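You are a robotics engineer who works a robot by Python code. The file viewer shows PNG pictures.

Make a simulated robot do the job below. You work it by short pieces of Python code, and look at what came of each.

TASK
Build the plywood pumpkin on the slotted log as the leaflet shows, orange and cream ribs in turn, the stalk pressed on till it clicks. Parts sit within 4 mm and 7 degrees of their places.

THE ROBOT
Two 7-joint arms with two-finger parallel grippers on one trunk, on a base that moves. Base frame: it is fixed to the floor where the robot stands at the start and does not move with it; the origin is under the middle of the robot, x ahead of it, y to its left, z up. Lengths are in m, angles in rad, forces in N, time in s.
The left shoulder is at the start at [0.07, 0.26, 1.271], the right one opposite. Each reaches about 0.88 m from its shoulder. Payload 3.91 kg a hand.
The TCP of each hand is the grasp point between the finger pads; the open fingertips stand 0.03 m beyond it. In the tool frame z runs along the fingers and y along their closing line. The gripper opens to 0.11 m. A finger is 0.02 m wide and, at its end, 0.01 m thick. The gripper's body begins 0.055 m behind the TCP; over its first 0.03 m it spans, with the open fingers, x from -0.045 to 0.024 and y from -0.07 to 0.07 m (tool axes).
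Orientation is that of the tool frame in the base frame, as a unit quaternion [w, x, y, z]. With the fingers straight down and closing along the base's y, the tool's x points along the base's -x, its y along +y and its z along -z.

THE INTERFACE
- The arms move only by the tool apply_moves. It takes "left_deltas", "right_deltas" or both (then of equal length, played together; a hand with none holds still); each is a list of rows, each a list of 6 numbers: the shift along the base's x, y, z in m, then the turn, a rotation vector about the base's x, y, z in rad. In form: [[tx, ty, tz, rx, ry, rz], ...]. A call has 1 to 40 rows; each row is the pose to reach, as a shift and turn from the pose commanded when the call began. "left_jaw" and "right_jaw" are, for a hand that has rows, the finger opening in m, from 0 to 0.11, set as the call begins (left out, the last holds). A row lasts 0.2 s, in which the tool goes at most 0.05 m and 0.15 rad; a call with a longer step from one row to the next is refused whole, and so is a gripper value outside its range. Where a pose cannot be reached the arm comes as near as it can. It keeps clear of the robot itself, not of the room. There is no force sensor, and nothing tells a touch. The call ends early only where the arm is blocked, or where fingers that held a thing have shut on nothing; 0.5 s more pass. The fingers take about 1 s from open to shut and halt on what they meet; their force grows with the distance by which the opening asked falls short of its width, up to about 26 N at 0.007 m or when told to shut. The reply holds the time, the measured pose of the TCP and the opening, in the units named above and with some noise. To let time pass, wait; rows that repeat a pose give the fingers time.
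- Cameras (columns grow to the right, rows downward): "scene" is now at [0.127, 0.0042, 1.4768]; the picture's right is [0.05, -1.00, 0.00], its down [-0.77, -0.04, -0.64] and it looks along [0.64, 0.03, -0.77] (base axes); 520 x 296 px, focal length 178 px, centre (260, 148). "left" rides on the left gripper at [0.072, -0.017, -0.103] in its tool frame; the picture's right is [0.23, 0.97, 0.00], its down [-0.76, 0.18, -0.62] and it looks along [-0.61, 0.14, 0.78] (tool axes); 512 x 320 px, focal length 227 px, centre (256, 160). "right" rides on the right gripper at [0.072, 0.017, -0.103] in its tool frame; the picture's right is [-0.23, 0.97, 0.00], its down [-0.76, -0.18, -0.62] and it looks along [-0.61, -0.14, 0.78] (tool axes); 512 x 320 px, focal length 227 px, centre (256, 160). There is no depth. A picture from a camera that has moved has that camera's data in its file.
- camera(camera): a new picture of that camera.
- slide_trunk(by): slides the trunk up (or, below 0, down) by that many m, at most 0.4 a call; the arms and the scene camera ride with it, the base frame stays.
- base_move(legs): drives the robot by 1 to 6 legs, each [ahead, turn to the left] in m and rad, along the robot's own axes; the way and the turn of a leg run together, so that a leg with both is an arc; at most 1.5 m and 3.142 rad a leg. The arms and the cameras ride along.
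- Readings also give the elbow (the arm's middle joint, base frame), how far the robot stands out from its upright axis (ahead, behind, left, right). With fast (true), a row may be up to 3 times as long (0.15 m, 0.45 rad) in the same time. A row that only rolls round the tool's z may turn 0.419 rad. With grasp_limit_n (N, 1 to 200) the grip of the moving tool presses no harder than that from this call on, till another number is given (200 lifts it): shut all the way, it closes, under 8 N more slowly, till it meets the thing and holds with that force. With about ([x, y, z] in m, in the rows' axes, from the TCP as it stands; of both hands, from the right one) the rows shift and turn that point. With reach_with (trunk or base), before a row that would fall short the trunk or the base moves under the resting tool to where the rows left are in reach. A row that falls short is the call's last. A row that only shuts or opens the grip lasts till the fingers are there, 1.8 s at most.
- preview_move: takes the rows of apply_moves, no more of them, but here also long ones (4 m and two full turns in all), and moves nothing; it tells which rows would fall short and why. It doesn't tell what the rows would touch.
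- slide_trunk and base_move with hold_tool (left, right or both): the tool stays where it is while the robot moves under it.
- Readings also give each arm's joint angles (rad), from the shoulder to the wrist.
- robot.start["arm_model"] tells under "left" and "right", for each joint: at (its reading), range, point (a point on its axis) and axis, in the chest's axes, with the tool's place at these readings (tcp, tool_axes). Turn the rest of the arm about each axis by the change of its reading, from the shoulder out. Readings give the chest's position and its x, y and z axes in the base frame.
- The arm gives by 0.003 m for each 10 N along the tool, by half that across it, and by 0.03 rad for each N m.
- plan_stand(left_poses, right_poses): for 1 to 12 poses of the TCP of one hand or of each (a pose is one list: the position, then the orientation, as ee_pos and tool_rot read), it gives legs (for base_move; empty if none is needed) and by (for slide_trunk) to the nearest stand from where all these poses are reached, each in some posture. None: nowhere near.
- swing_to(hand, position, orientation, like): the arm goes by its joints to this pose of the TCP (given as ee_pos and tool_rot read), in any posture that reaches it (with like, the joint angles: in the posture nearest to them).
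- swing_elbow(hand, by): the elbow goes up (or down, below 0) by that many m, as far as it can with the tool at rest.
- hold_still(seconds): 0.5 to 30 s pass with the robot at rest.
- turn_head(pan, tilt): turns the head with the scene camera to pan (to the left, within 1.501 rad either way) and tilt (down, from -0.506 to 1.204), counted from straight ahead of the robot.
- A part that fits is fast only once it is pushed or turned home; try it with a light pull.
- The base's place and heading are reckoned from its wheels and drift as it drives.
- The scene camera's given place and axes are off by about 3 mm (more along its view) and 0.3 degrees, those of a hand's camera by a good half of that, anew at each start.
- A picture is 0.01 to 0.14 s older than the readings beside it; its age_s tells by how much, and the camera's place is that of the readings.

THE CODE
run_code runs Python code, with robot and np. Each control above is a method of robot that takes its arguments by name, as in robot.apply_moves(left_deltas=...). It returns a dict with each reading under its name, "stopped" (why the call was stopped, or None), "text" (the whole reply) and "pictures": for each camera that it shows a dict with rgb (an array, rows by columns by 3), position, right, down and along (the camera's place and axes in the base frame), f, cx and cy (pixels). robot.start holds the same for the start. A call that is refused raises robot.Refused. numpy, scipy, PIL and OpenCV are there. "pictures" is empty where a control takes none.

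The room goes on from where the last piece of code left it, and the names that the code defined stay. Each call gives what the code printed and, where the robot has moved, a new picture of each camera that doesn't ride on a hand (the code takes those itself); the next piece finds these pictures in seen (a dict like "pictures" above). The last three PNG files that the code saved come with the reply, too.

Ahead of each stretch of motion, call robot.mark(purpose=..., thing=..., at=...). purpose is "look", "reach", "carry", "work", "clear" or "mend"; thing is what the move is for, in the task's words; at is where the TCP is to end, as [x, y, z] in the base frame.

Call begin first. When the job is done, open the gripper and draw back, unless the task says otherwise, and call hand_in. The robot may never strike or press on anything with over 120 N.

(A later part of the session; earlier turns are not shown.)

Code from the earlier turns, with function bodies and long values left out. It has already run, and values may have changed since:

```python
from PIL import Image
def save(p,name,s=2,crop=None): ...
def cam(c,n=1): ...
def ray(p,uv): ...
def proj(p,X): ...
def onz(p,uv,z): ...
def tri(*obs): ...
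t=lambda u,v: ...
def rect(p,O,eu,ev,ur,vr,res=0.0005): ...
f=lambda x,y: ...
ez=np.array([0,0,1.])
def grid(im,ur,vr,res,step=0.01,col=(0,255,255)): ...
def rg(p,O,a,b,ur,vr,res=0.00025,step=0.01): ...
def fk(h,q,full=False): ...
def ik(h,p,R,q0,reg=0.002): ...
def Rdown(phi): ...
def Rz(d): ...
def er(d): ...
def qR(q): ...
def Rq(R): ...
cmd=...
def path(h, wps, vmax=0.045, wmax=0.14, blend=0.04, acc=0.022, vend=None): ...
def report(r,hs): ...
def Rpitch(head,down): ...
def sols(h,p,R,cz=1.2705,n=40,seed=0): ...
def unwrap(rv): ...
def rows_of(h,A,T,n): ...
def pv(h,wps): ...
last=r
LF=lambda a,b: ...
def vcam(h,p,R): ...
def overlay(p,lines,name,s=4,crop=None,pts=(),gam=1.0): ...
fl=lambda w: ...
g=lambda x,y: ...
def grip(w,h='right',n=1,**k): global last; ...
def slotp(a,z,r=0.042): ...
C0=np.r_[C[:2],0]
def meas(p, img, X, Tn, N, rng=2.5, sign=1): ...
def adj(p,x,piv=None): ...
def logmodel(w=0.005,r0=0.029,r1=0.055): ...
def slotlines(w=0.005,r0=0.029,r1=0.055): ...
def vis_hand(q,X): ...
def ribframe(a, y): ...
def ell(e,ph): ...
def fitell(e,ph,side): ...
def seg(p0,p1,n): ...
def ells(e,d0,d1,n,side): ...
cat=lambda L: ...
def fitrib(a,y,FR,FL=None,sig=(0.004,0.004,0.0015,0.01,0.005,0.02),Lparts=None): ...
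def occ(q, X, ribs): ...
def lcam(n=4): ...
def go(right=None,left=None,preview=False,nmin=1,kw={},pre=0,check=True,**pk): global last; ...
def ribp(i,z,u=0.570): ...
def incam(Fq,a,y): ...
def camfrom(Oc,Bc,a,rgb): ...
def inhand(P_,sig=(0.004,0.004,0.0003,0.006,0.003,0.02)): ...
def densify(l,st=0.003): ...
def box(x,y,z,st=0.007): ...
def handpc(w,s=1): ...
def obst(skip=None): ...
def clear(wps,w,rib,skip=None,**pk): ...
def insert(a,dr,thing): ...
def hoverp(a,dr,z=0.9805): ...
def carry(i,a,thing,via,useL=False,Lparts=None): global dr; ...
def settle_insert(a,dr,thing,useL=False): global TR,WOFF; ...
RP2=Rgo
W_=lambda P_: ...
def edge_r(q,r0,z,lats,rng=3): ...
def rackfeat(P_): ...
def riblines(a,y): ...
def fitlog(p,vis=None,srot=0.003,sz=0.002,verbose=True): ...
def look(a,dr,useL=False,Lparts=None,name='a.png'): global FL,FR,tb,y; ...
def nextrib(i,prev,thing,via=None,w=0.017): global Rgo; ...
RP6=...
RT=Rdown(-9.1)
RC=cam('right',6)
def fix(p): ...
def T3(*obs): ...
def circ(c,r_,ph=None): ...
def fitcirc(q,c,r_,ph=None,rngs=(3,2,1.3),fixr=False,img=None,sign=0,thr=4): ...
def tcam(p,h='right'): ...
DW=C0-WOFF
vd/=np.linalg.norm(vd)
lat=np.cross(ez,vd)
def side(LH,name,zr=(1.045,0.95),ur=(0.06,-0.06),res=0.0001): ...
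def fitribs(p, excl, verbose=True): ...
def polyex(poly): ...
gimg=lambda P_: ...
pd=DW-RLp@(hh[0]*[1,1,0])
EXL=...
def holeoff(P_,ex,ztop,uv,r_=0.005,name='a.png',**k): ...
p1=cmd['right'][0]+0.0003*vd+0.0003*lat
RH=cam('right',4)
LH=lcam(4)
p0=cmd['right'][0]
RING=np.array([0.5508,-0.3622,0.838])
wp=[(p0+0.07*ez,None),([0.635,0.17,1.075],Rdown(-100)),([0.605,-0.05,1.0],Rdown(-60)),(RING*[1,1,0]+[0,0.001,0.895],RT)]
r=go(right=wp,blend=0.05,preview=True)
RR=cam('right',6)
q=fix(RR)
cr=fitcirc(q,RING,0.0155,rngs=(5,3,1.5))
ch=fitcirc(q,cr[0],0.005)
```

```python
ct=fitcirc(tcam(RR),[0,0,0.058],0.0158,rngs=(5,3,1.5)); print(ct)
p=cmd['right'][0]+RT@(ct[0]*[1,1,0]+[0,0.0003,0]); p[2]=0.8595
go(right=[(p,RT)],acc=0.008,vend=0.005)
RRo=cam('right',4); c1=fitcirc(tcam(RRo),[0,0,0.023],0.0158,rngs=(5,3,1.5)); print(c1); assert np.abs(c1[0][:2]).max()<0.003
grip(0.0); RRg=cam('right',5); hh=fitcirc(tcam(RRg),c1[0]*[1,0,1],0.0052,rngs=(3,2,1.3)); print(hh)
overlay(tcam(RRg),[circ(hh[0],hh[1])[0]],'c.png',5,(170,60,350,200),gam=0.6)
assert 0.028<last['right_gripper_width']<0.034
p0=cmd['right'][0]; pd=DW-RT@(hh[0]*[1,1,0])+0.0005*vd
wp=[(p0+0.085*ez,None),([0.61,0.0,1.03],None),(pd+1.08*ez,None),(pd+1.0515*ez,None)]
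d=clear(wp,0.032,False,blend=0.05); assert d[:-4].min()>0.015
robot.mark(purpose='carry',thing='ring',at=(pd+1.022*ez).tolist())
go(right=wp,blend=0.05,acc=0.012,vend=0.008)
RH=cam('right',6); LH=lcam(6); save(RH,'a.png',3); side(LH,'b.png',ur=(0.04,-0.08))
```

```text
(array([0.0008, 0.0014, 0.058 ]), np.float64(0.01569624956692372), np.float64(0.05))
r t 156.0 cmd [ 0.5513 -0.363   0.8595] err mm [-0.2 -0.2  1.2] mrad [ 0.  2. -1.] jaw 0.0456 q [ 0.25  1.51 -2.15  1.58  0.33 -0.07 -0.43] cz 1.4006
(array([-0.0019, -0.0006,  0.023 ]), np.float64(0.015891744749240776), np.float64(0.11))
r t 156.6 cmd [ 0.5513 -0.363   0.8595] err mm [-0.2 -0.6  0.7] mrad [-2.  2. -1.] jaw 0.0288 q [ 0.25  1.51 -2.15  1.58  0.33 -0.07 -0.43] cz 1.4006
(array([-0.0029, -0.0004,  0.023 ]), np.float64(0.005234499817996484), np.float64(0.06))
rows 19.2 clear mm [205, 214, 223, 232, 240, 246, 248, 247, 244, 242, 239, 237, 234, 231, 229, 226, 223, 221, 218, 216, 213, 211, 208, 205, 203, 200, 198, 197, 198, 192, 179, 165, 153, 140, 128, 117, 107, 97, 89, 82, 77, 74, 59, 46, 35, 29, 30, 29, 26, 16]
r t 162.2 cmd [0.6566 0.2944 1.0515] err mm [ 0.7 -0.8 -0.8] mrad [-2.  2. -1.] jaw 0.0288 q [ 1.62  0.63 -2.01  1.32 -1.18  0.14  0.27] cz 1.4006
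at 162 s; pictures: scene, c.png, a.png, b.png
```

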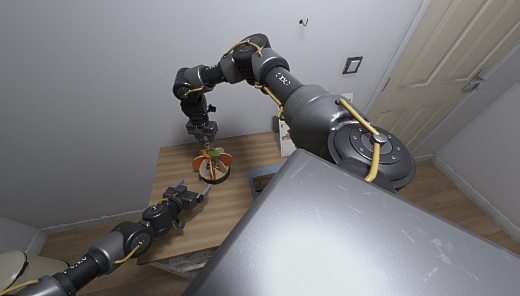

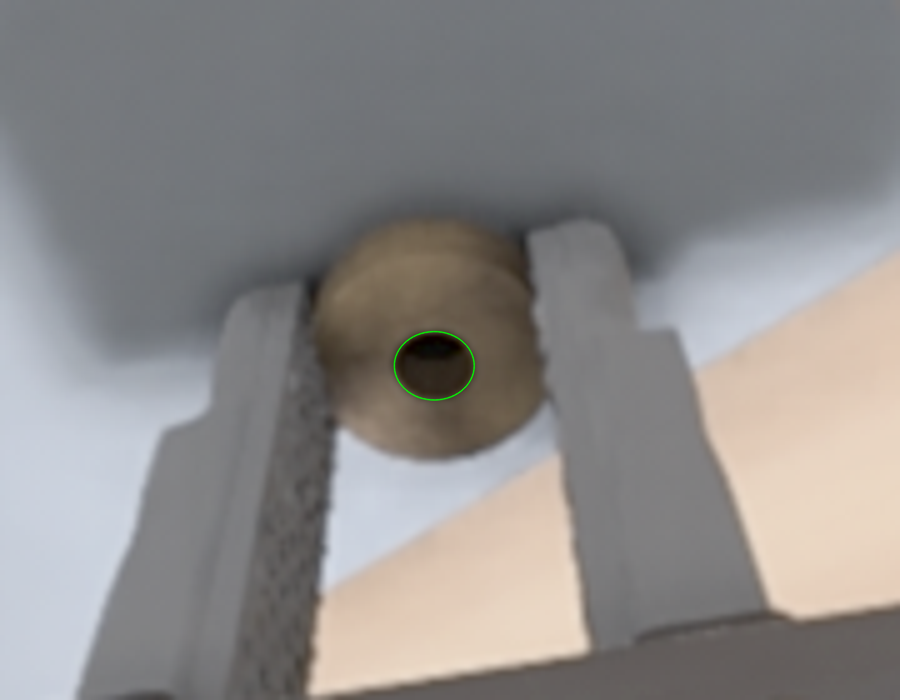

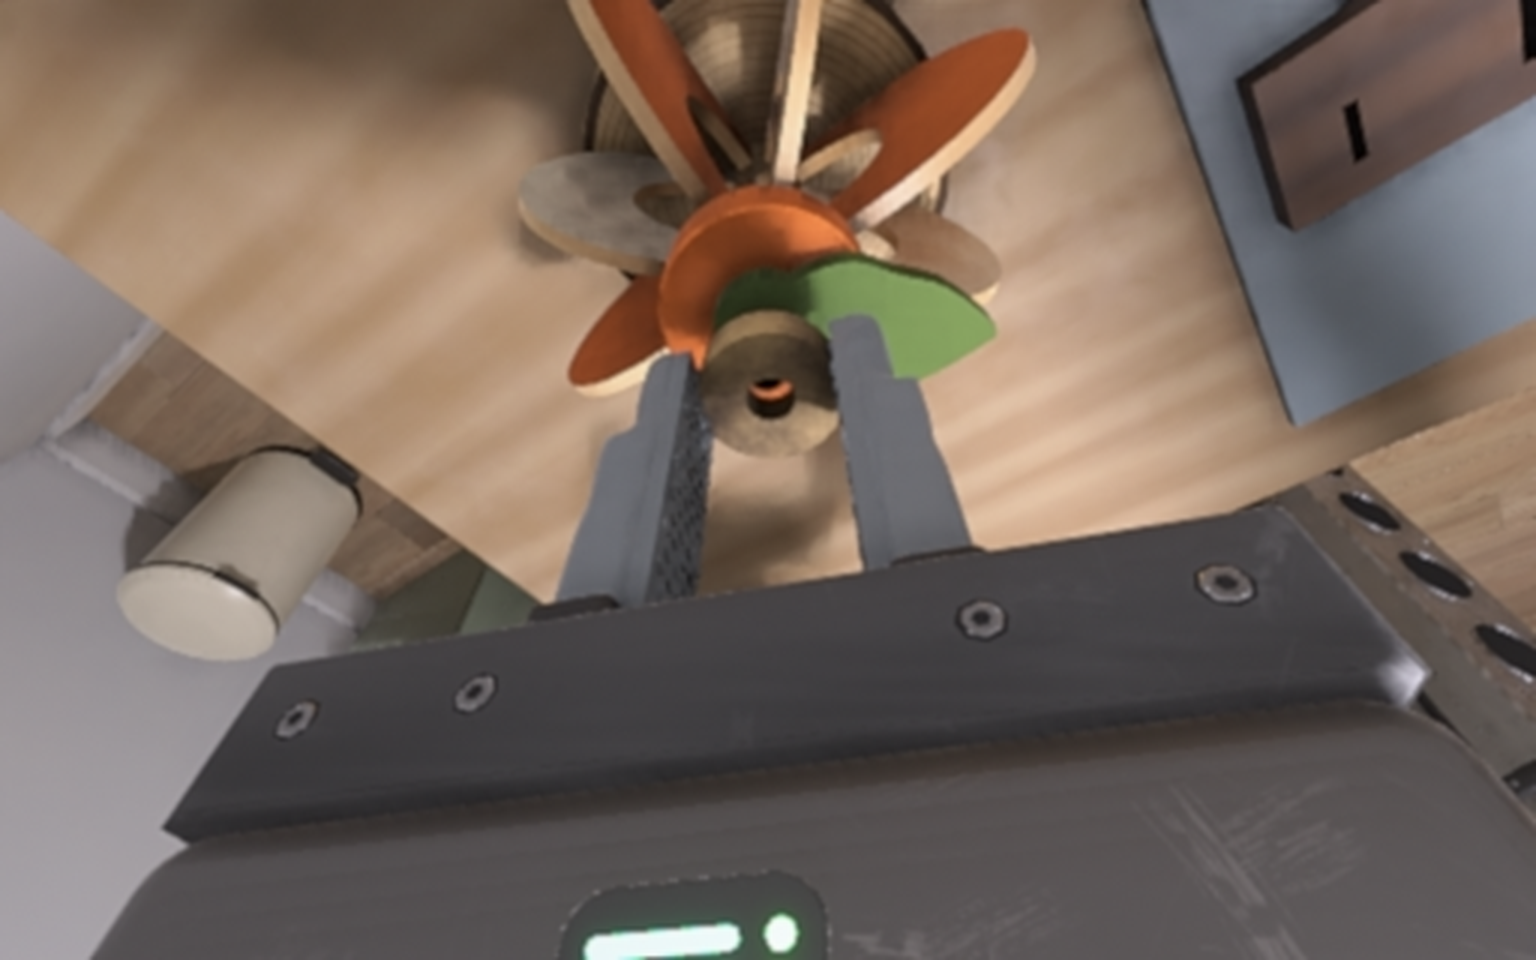

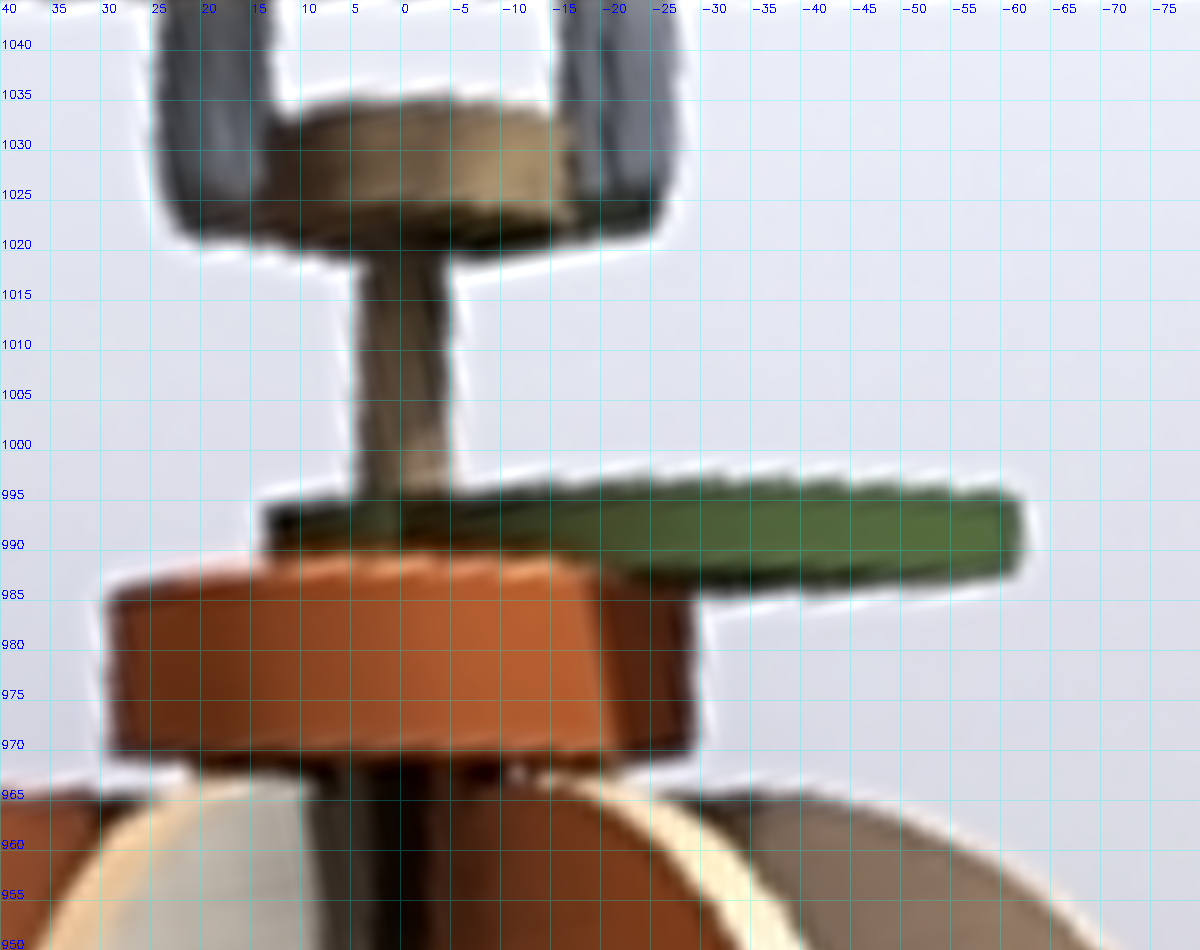

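```python
EXR=polyex([(540,610),(640,350),(650,250),(700,190),(770,175),(850,205),(900,250),(1005,310),(1000,345),(930,385),(980,560),(1536,960),(0,960)])
d,q=holeoff(RH,EXR,1.0309,t(771,399),0.0052,name='c.png')
assert np.linalg.norm(d)<0.003
robot.mark(purpose='work',thing='ring down the dowel',at=(pd+1.022*ez).tolist())
p1=cmd['right'][0]-d
go(right=[(p1-0.002*ez,None),(p1-0.007*ez,None)],acc=0.003,blend=0.002)
RH=cam('right',4); LH=lcam(4); side(LH,'b.png',ur=(0.04,-0.08))
d,q=holeoff(RH,EXR,1.0245,t(771,399),0.0052)
```

```text
ribfit n 120 med px 0.23 [ 0.91 -0.04 -0.19  2.22 -0.48  5.1   0.22]
hole r 5.21 off along view 1.32  left -1.40
r t 163.7 cmd [0.6555 0.296  1.0445] err mm [-1.4 -1.   1.7] mrad [-2.  4. -1.] jaw 0.0288 q [ 1.6   0.62 -2.01  1.31 -1.17  0.13  0.27] cz 1.4006
ribfit n 120 med px 0.21 [-0.84 -0.43 -0.05  2.38 -0.35  4.83  0.18]
hole r 5.31 off along view -0.61  left 0.33
at 164 s; pictures: scene, c.png, b.png, a.png
```

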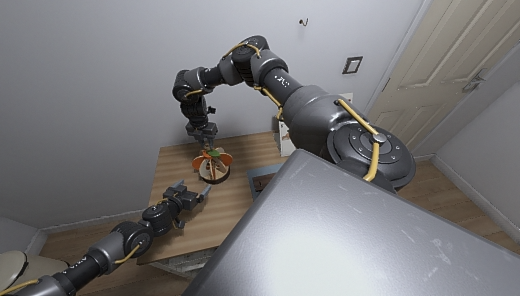

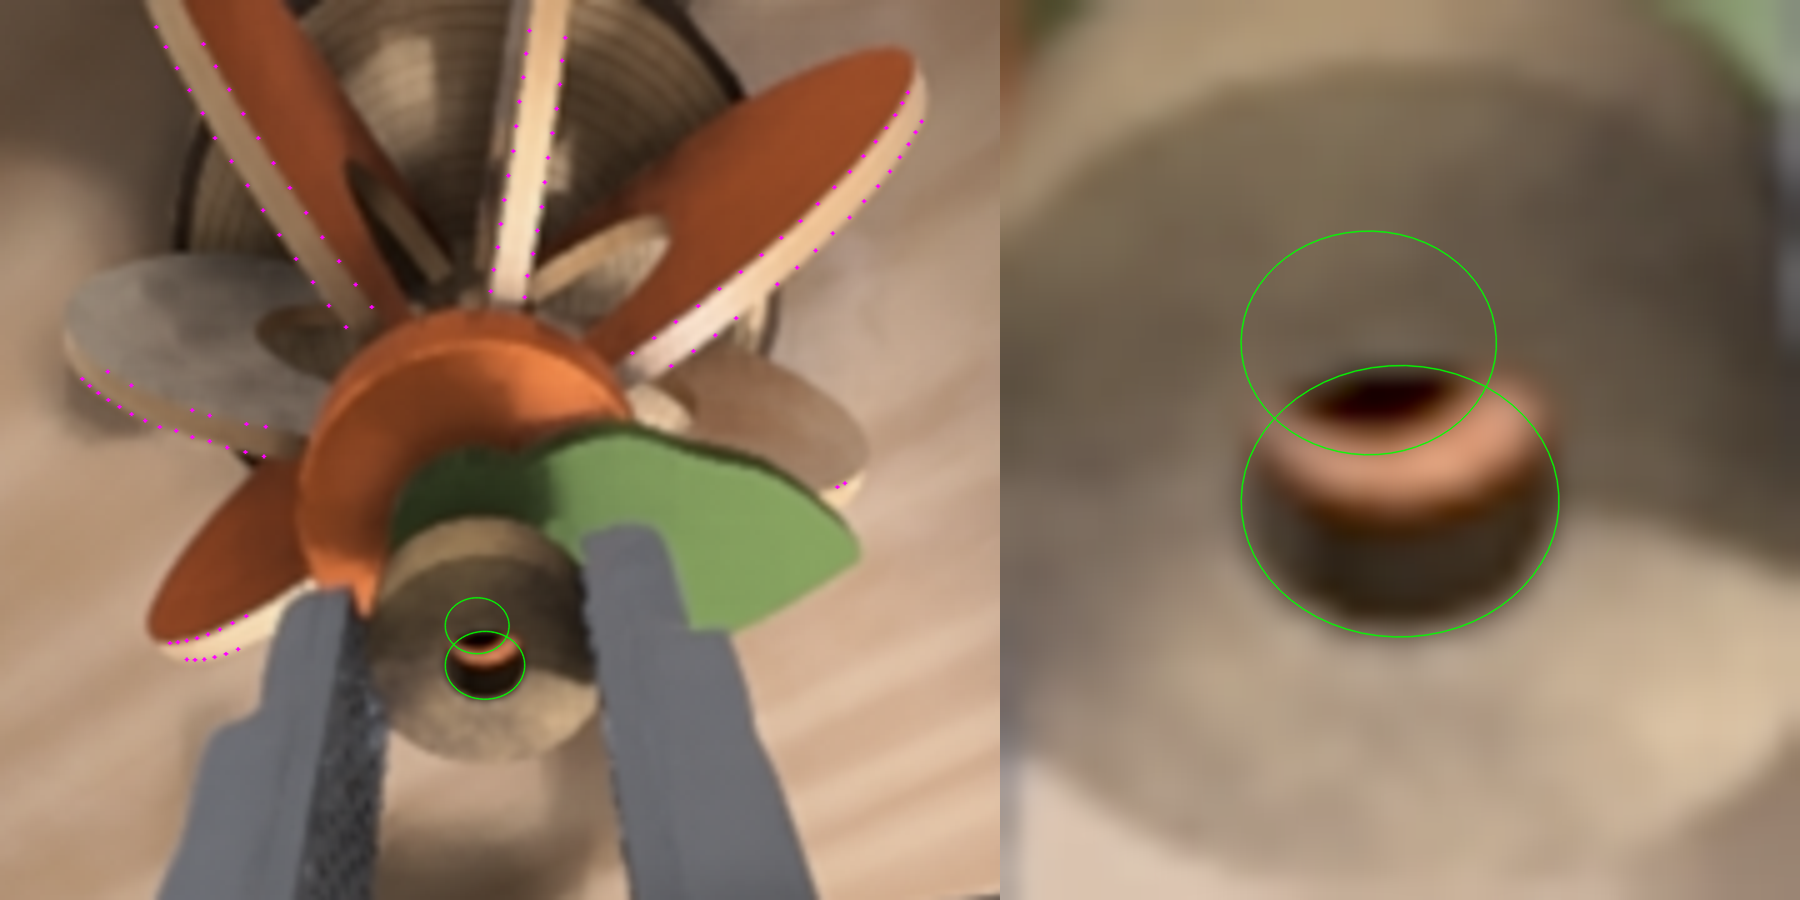

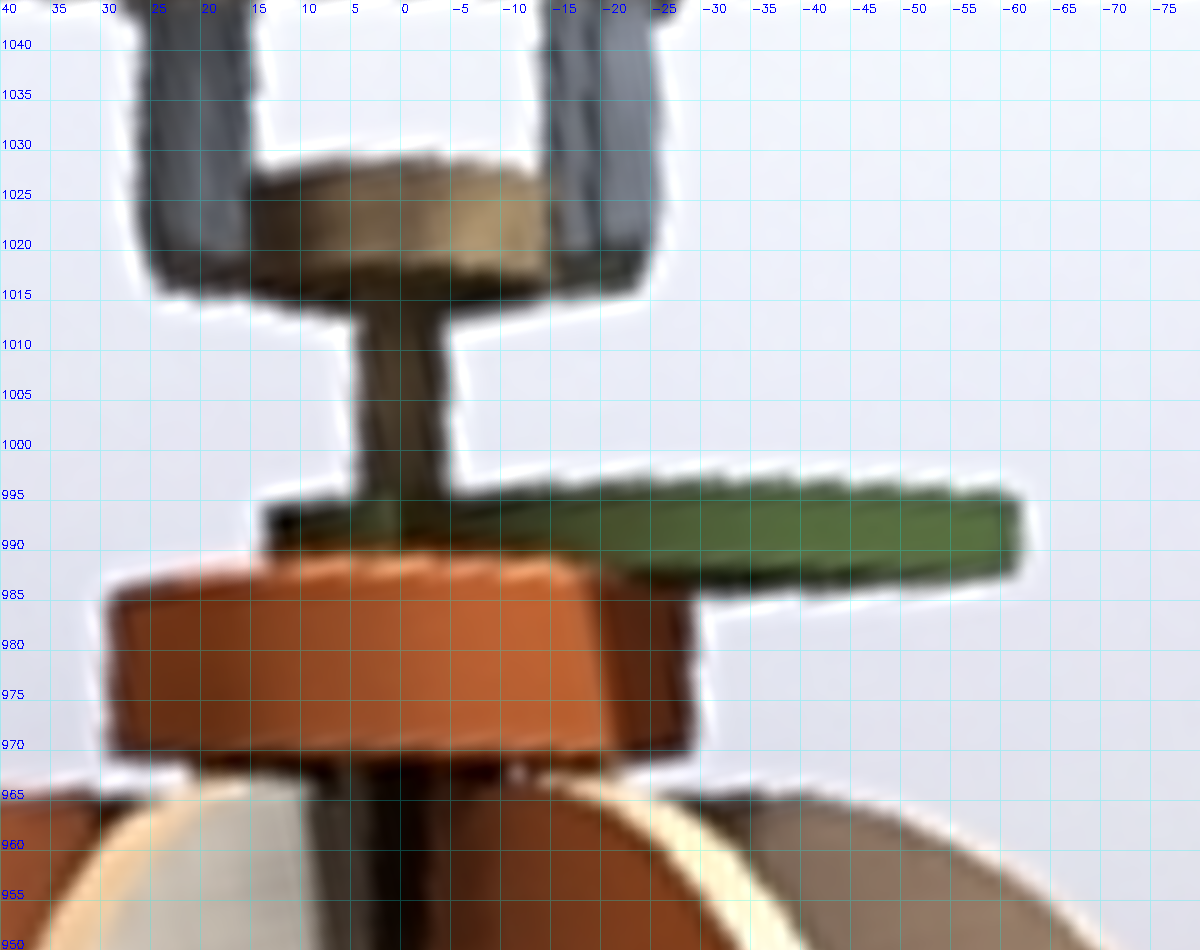

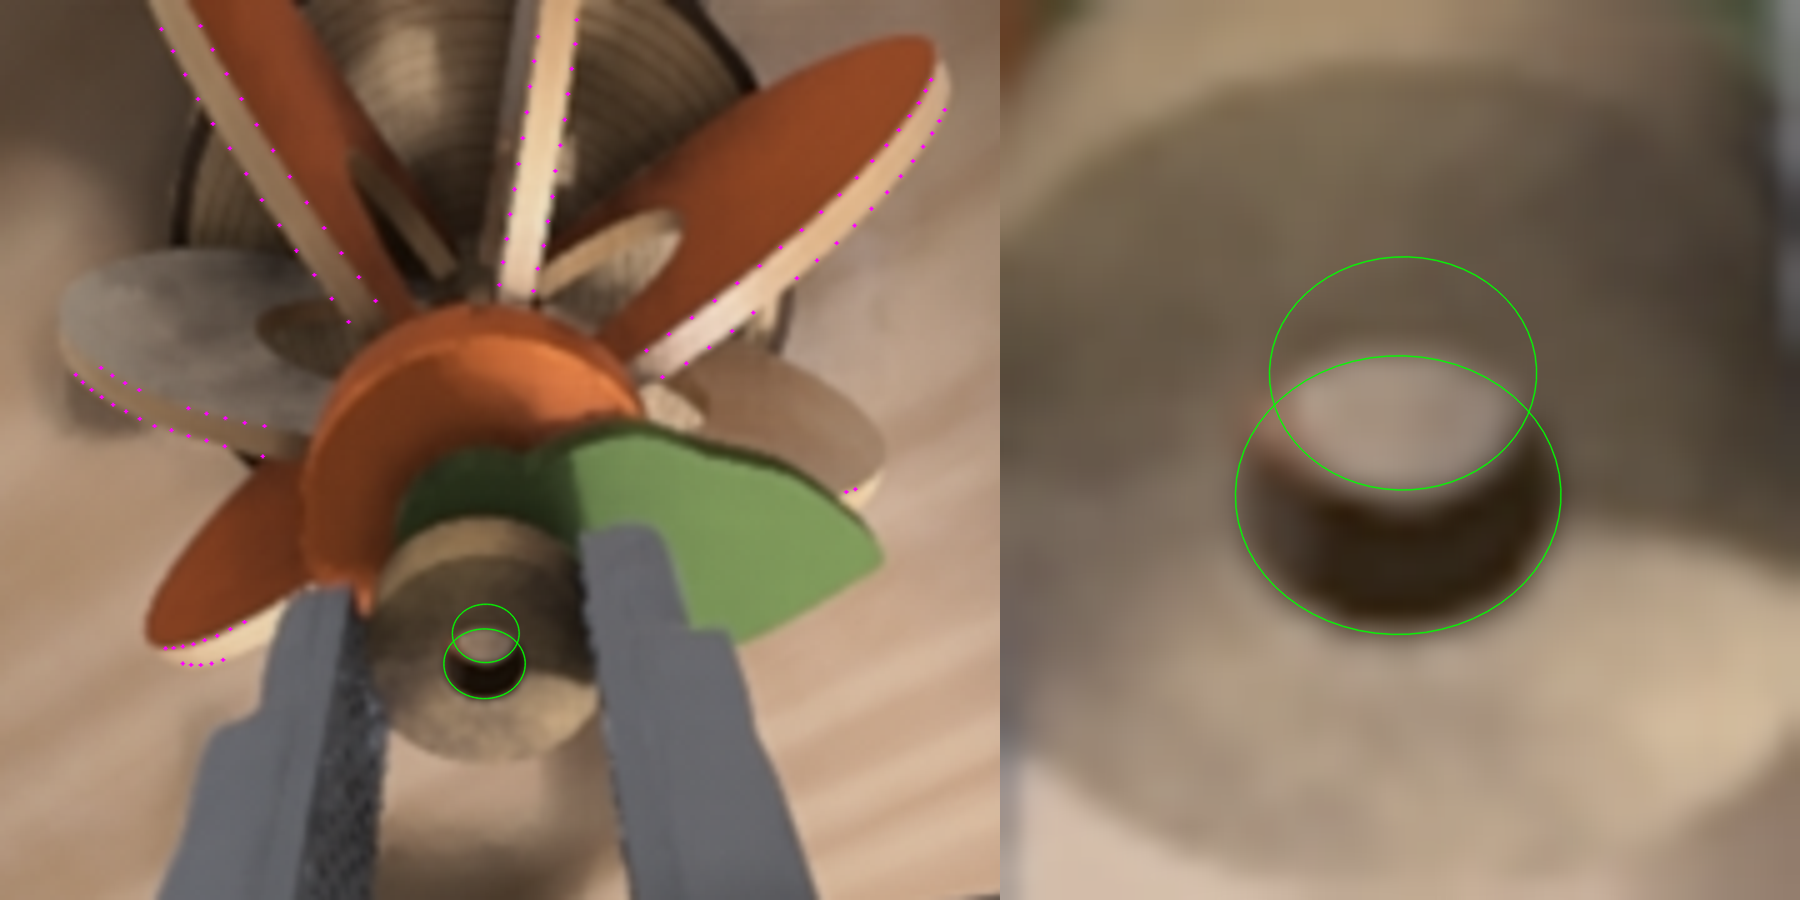

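```python
p1=cmd['right'][0]+0.0002*vd-0.0004*lat
go(right=[(p1-0.0208*ez,None)],acc=0.005,vend=0.004)
RH=cam('right',4); LH=lcam(4); side(LH,'b.png',ur=(0.04,-0.08))
q=fitribs(RH,EXR); dt=fitcirc(q,C0+1.0178*ez,0.0045,np.r_[90:271:10],rngs=(2,1.3)); print((dt[0]-C0)@vd,(dt[0]-C0)@lat,dt[1])
overlay(q,[circ(C0+1.0178*ez,0.0045)[0]],'a.png',6,(170,40,350,200));
```

```text
r t 164.9 cmd [0.6556 0.2955 1.0237] err mm [ 0.7 -0.6  0.5] mrad [-2.  4. -1.] jaw 0.0288 q [ 1.56  0.61 -2.01  1.28 -1.14  0.12  0.25] cz 1.4006
ribfit n 112 med px 0.23 [-0.66 -0.2   0.44  0.81 -0.2   7.49  0.19]
0.0004340615817252885 -0.0003167222344797492 0.004823627811540234
at 165 s; pictures: scene, b.png, a.png
```

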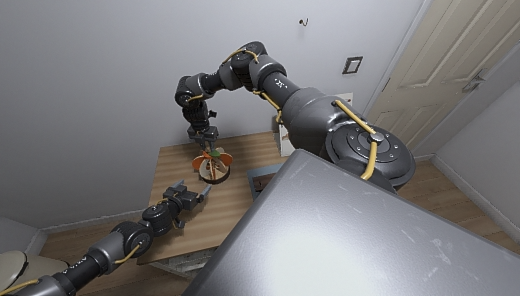

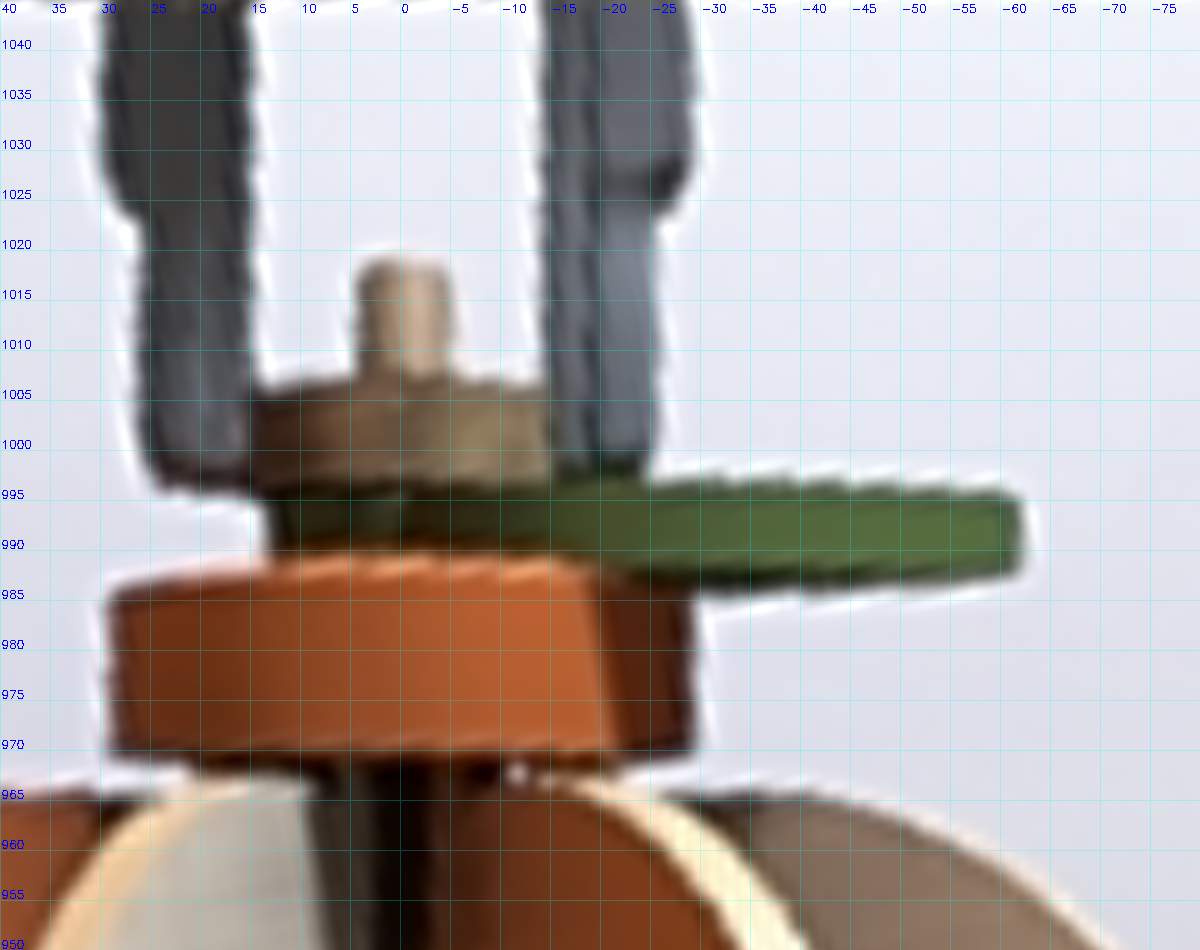

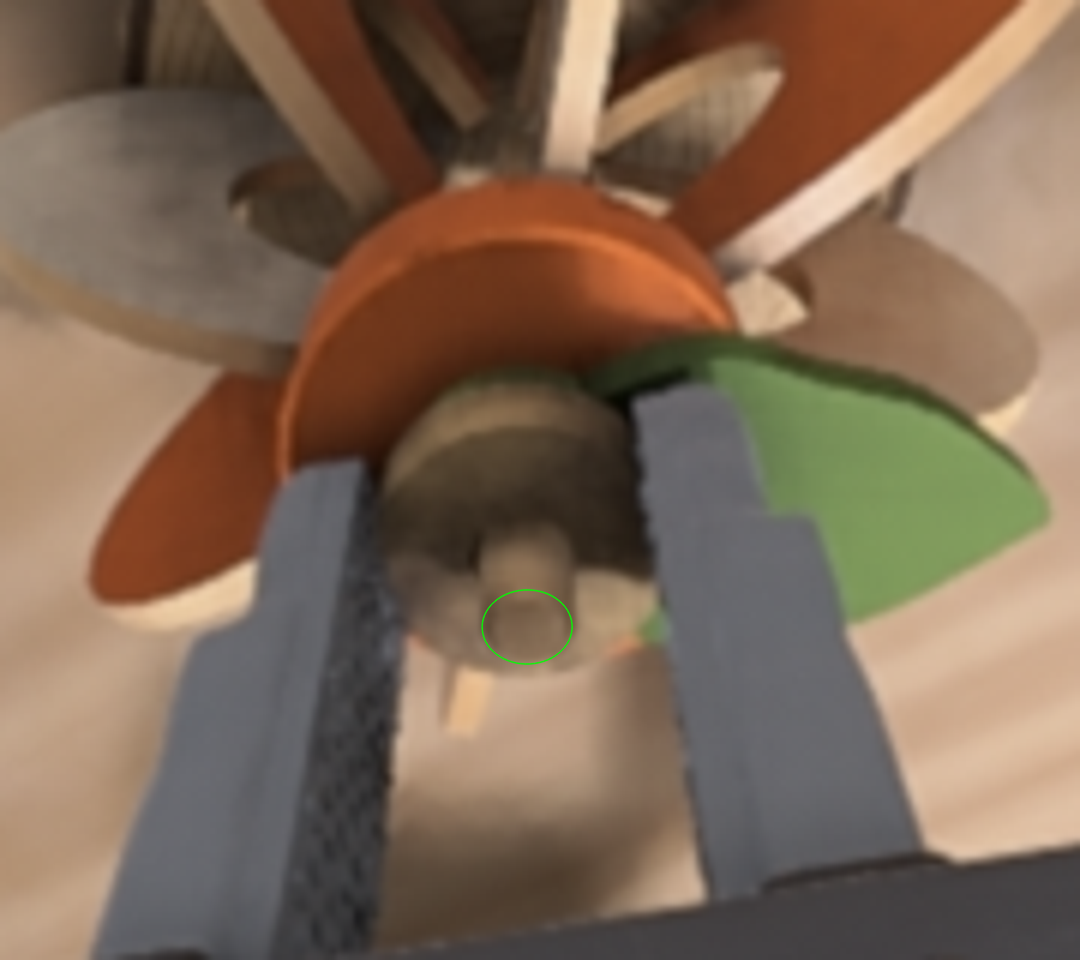

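```python
p0=cmd['right'][0]; STK=np.array([0.5570,-0.1495,0.870])
wp=[(p0+0.06*ez,None),([0.62,0.13,1.05],None),(STK*[1,1,0]+0.925*ez,RT)]
d=clear(wp,0.042,False,blend=0.05); r=go(right=wp,blend=0.05,preview=True)
assert 'short' not in r['text']
robot.mark(purpose='clear',thing='ring',at=p0.tolist()); grip(0.042)
robot.mark(purpose='reach',thing='stalk',at=[0.557,-0.1495,0.879])
go(right=wp,blend=0.05)
RS=cam('right',6); side(lcam(),'b.png',ur=(0.04,-0.08))
ims=[]
for P_,uv in [(RS,None),(RC,(443,378)),(RP6,(396,559)),(RP2,(1041,435))]:
    q=fix(P_); cs=fitcirc(q,STK if uv is None else onz(q,t(*uv),0.87),0.009,rngs=(4,2,1.3)); print(cs); u,v=proj(q,cs[0]-0.02*ez).astype(int)
    ims.append(overlay(q,[circ(cs[0],0.009)[0],circ(cs[0]-0.042*ez,0.012)[0],circ(cs[0]-0.024*ez,0.012)[0]],None,8,(u-28,v-35,u+28,v+35),gam=0.5))
Image.fromarray(np.hstack(ims)).save('a.png')
```

```text
rows 13.8 clear mm [16, 19, 19, 21, 28, 34, 35, 34, 32, 30, 31, 37, 44, 53, 62, 72, 75, 77, 81, 85, 89, 94, 99, 104, 109, 115, 121, 128, 135, 143, 151, 159, 167, 176, 184, 190, 192, 192, 191, 191, 192, 193, 194, 195, 196, 197, 198, 199, 200, 201]
14 rows: every row is in reach
r t 165.7 cmd [0.6556 0.2955 1.0237] err mm [ 0.3 -1.  -0. ] mrad [-2.  4. -1.] jaw 0.0419 q [ 1.56  0.61 -2.02  1.28 -1.14  0.12  0.25] cz 1.4006
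r t 169.0 cmd [ 0.557  -0.1495  0.925 ] err mm [-1.2  0.2 -0.2] mrad [-4.  2. -1.] jaw 0.0419 q [ 1.11  1.61 -2.2   2.08 -0.53 -0.43 -0.23] cz 1.4008
(array([ 0.5573, -0.1496,  0.87  ]), np.float64(0.008926031163510286), np.float64(0.06))
(array([ 0.5574, -0.1497,  0.87  ]), np.float64(0.008960161457486729), np.float64(0.07))
(array([ 0.5557, -0.1476,  0.87  ]), np.float64(0.008951113161143092), np.float64(0.11))
(array([ 0.5565, -0.1497,  0.87  ]), np.float64(0.008885611347328059), np.float64(0.09))
at 169 s; pictures: scene, b.png, a.png
```

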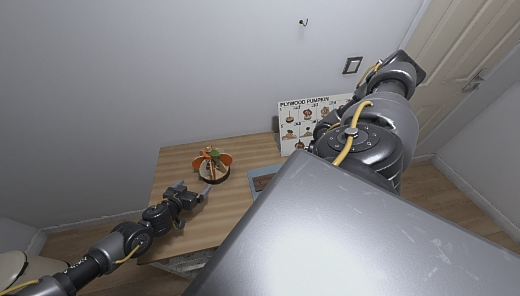

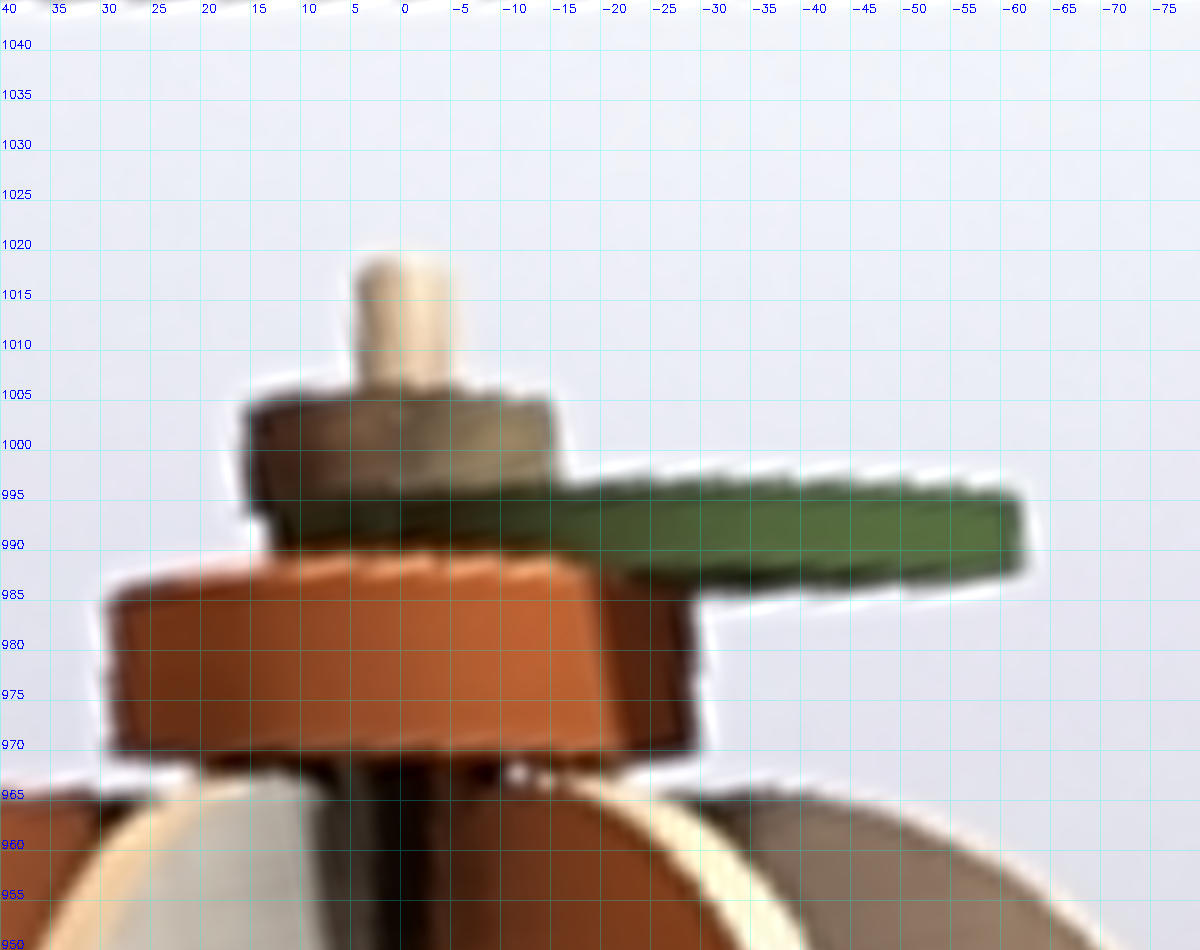

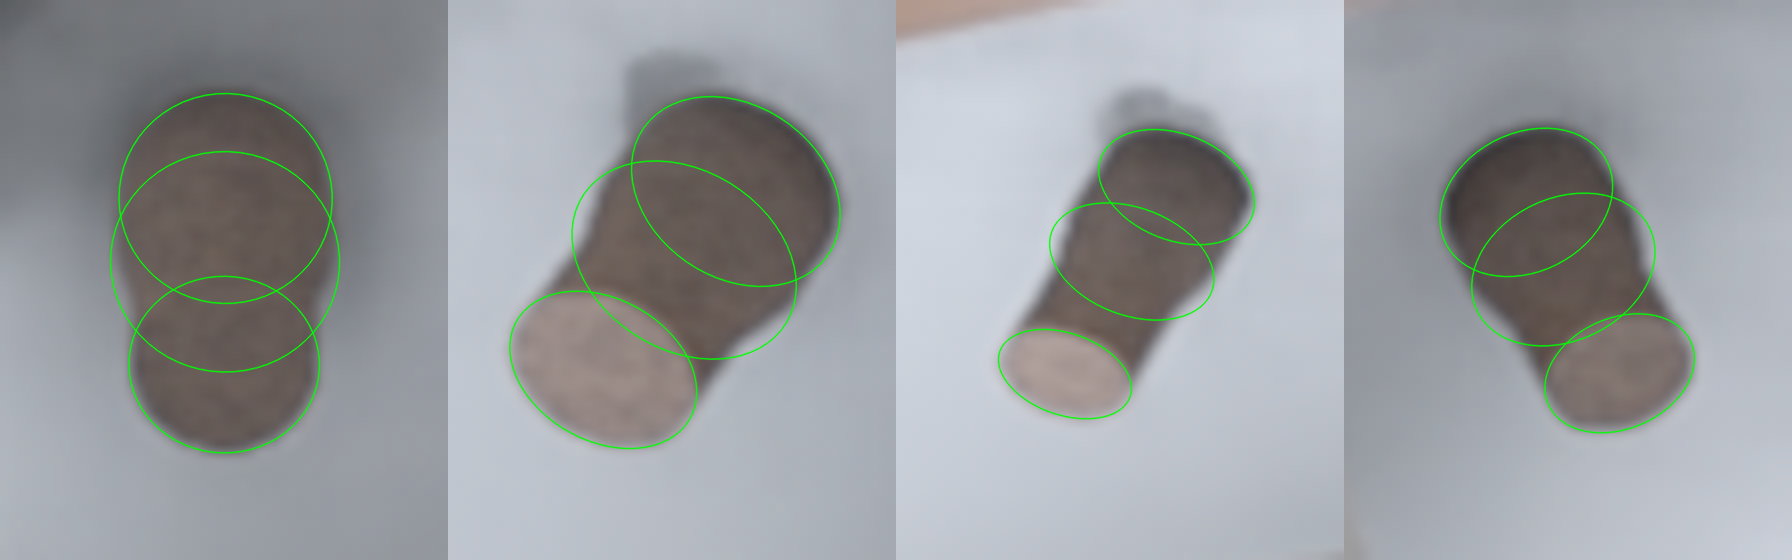

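```python
ct=fitcirc(tcam(RS),[0,0,0.055],0.009,rngs=(4,2,1.3)); print(ct)
p=cmd['right'][0]+RT@(ct[0]*[1,1,0]+[-0.0007,0.0003,0]); p[2]=0.8778
go(right=[(p,RT)],acc=0.008,vend=0.005)
RSo=cam('right',4); c1=fitcirc(tcam(RSo),[0,0,0.0085],0.009,np.r_[70:291:6],rngs=(5,3,1.5)); print(c1); assert np.abs(c1[0][:2]).max()<0.0025
grip(0.0); RSg=cam('right',5); hh=fitcirc(tcam(RSg),c1[0]*[1,0,1],0.009,np.r_[110:251:6],rngs=(3,2,1.3),fixr=True); print(hh)
hb=fitcirc(tcam(RSg),hh[0]+[0,0,0.042],0.012,np.r_[-70:71:6],rngs=(3,2,1.3),fixr=True); print(hb)
overlay(tcam(RSg),[circ(hh[0],hh[1])[0],circ(hb[0],hb[1])[0]],'c.png',5,(170,60,350,200),gam=0.6)
assert 0.014<last['right_gripper_width']<0.0195
p0=cmd['right'][0]; pd=DW-RT@(hb[0]*[1,1,0])+0.0004*lat
wp=[(p0+0.075*ez,None),([0.62,0.1,1.06],None),(pd+1.10*ez,None),(pd+1.0705*ez,None)]
robot.mark(purpose='carry',thing='stalk',at=(pd+1.051*ez).tolist())
go(right=wp,blend=0.04,acc=0.012,vend=0.008)
RH=cam('right',6); LH=lcam(6); save(RH,'a.png',3); side(LH,'b.png',ur=(0.04,-0.08))
```

```text
(array([ 0.001 , -0.0016,  0.055 ]), np.float64(0.00894892479119877), np.float64(0.09))
r t 170.6 cmd [ 0.5575 -0.1483  0.8778] err mm [0.4 0.2 0.5] mrad [-2.  2. -1.] jaw 0.0419 q [ 0.91  1.48 -2.15  1.95 -0.37 -0.41 -0.24] cz 1.4006
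(array([-0.0014,  0.0005,  0.0085]), np.float64(0.00898402873272384), np.float64(0.08))
r t 171.4 cmd [ 0.5575 -0.1483  0.8778] err mm [0.1 0.1 0.9] mrad [-2.  4. -1.] jaw 0.0215 q [ 0.91  1.48 -2.15  1.95 -0.37 -0.41 -0.24] cz 1.4006
(array([-0.0013, -0.0005,  0.0085]), np.float64(0.008998755168911608), np.float64(0.04))
(array([-0.    , -0.0002,  0.0505]), np.float64(0.011994307804824429), np.float64(0.08))
Traceback (most recent call last):
  File "code72", line 9, in <module>
    assert 0.014<last['right_gripper_width']<0.0195
           ^^^^^^^^^^^^^^^^^^^^^^^^^^^^^^^^^^^^^^^^
AssertionError
at 171 s; pictures: scene, c.png
```

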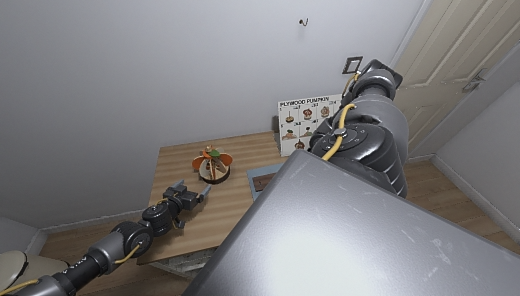

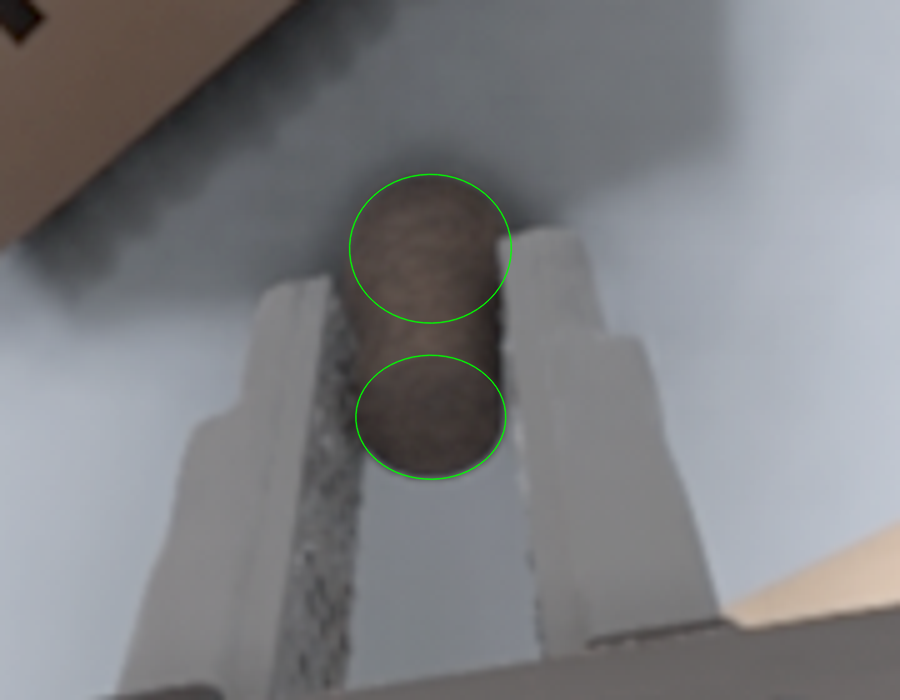

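```python
p=cmd['right'][0]+0.005*ez-0.0005*vd
robot.mark(purpose='mend',thing='stalk',at=p.tolist())
go(right=[(p,RT)],acc=0.004,pre=2,kw=dict(right_jaw=0.031))
grip(0.0); RSg=cam('right',5); hh=fitcirc(tcam(RSg),[-0.0005,0,0.0135],0.009,np.r_[110:251:6],rngs=(3,2,1.3),fixr=True); print(hh)
hb=fitcirc(tcam(RSg),hh[0]+[0,0,0.042],0.012,np.r_[-70:71:6],rngs=(3,2,1.3),fixr=True); print(hb)
overlay(tcam(RSg),[circ(hh[0],hh[1])[0],circ(hb[0],hb[1])[0]],'c.png',6,(170,60,350,200),gam=0.6);
```

```text
r t 172.8 cmd [ 0.557  -0.1482  0.8828] err mm [-0.6  0.1 -0.2] mrad [ 0.  2. -1.] jaw 0.0312 q [ 0.92  1.49 -2.14  1.97 -0.38 -0.42 -0.24] cz 1.4006
r t 173.6 cmd [ 0.557  -0.1482  0.8828] err mm [-0.6  0.1  0.3] mrad [ 0.  2. -1.] jaw 0.0204 q [ 0.92  1.49 -2.14  1.97 -0.38 -0.42 -0.24] cz 1.4006
(array([ 0.0005, -0.0006,  0.0135]), np.float64(0.00899396798424705), np.float64(0.05))
(array([ 0.0016, -0.0001,  0.0555]), np.float64(0.012001810999414988), np.float64(0.03))
at 174 s; pictures: scene, c.png
```

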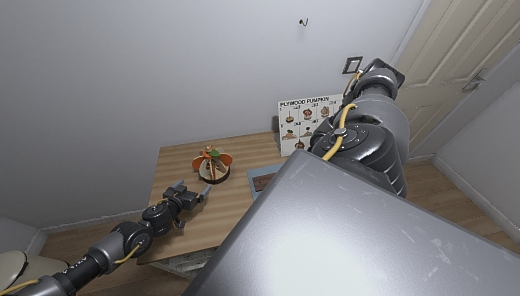

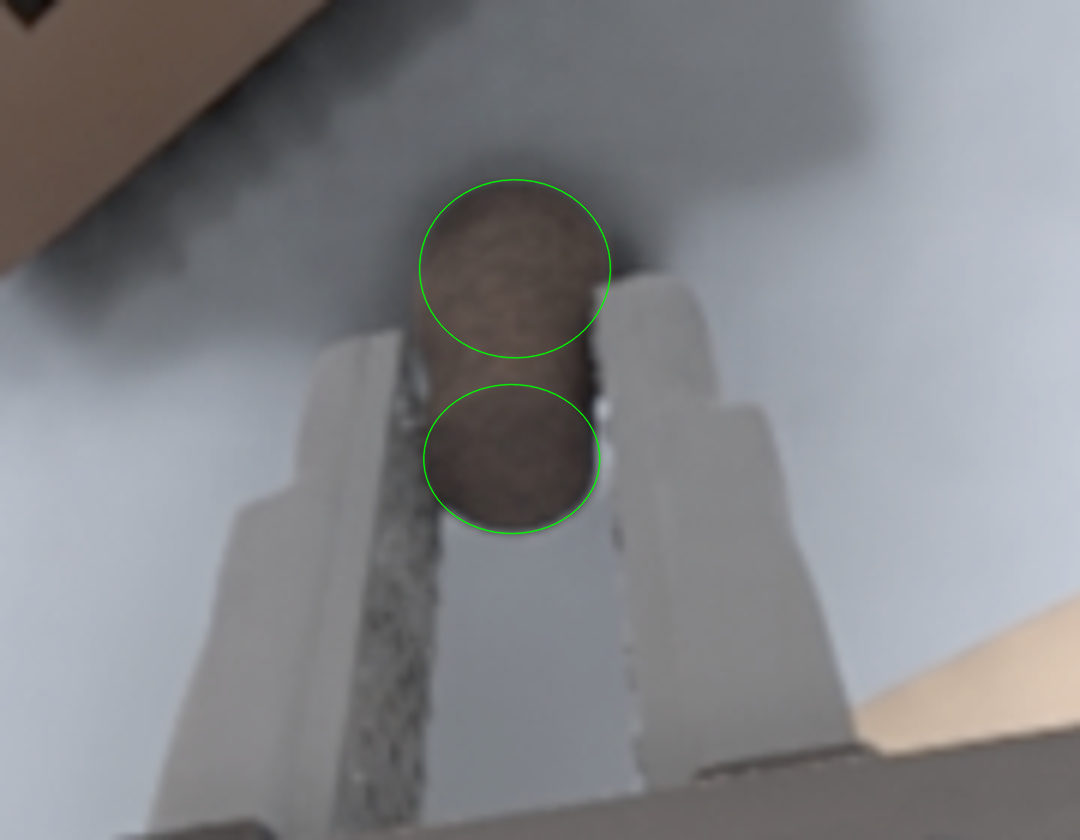

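```python
p0=cmd['right'][0]; pd=DW-RT@(hb[0]*[1,1,0])+0.0004*lat
wp=[(p0+0.075*ez,None),([0.62,0.1,1.065],None),(pd+1.105*ez,None),(pd+1.076*ez,None)]
robot.mark(purpose='carry',thing='stalk',at=(pd+1.056*ez).tolist())
go(right=wp,blend=0.04,acc=0.012,vend=0.008)
RH=cam('right',6); LH=lcam(6); save(RH,'a.png',3); side(LH,'b.png',ur=(0.04,-0.08))
```

```text
r t 177.7 cmd [0.6518 0.2959 1.076 ] err mm [-0.1  0.2 -0.2] mrad [ 0.  2. -1.] jaw 0.0204 q [ 1.69  0.62 -2.06  1.38 -1.18  0.18  0.32] cz 1.4004
at 178 s; pictures: scene, a.png, b.png
```

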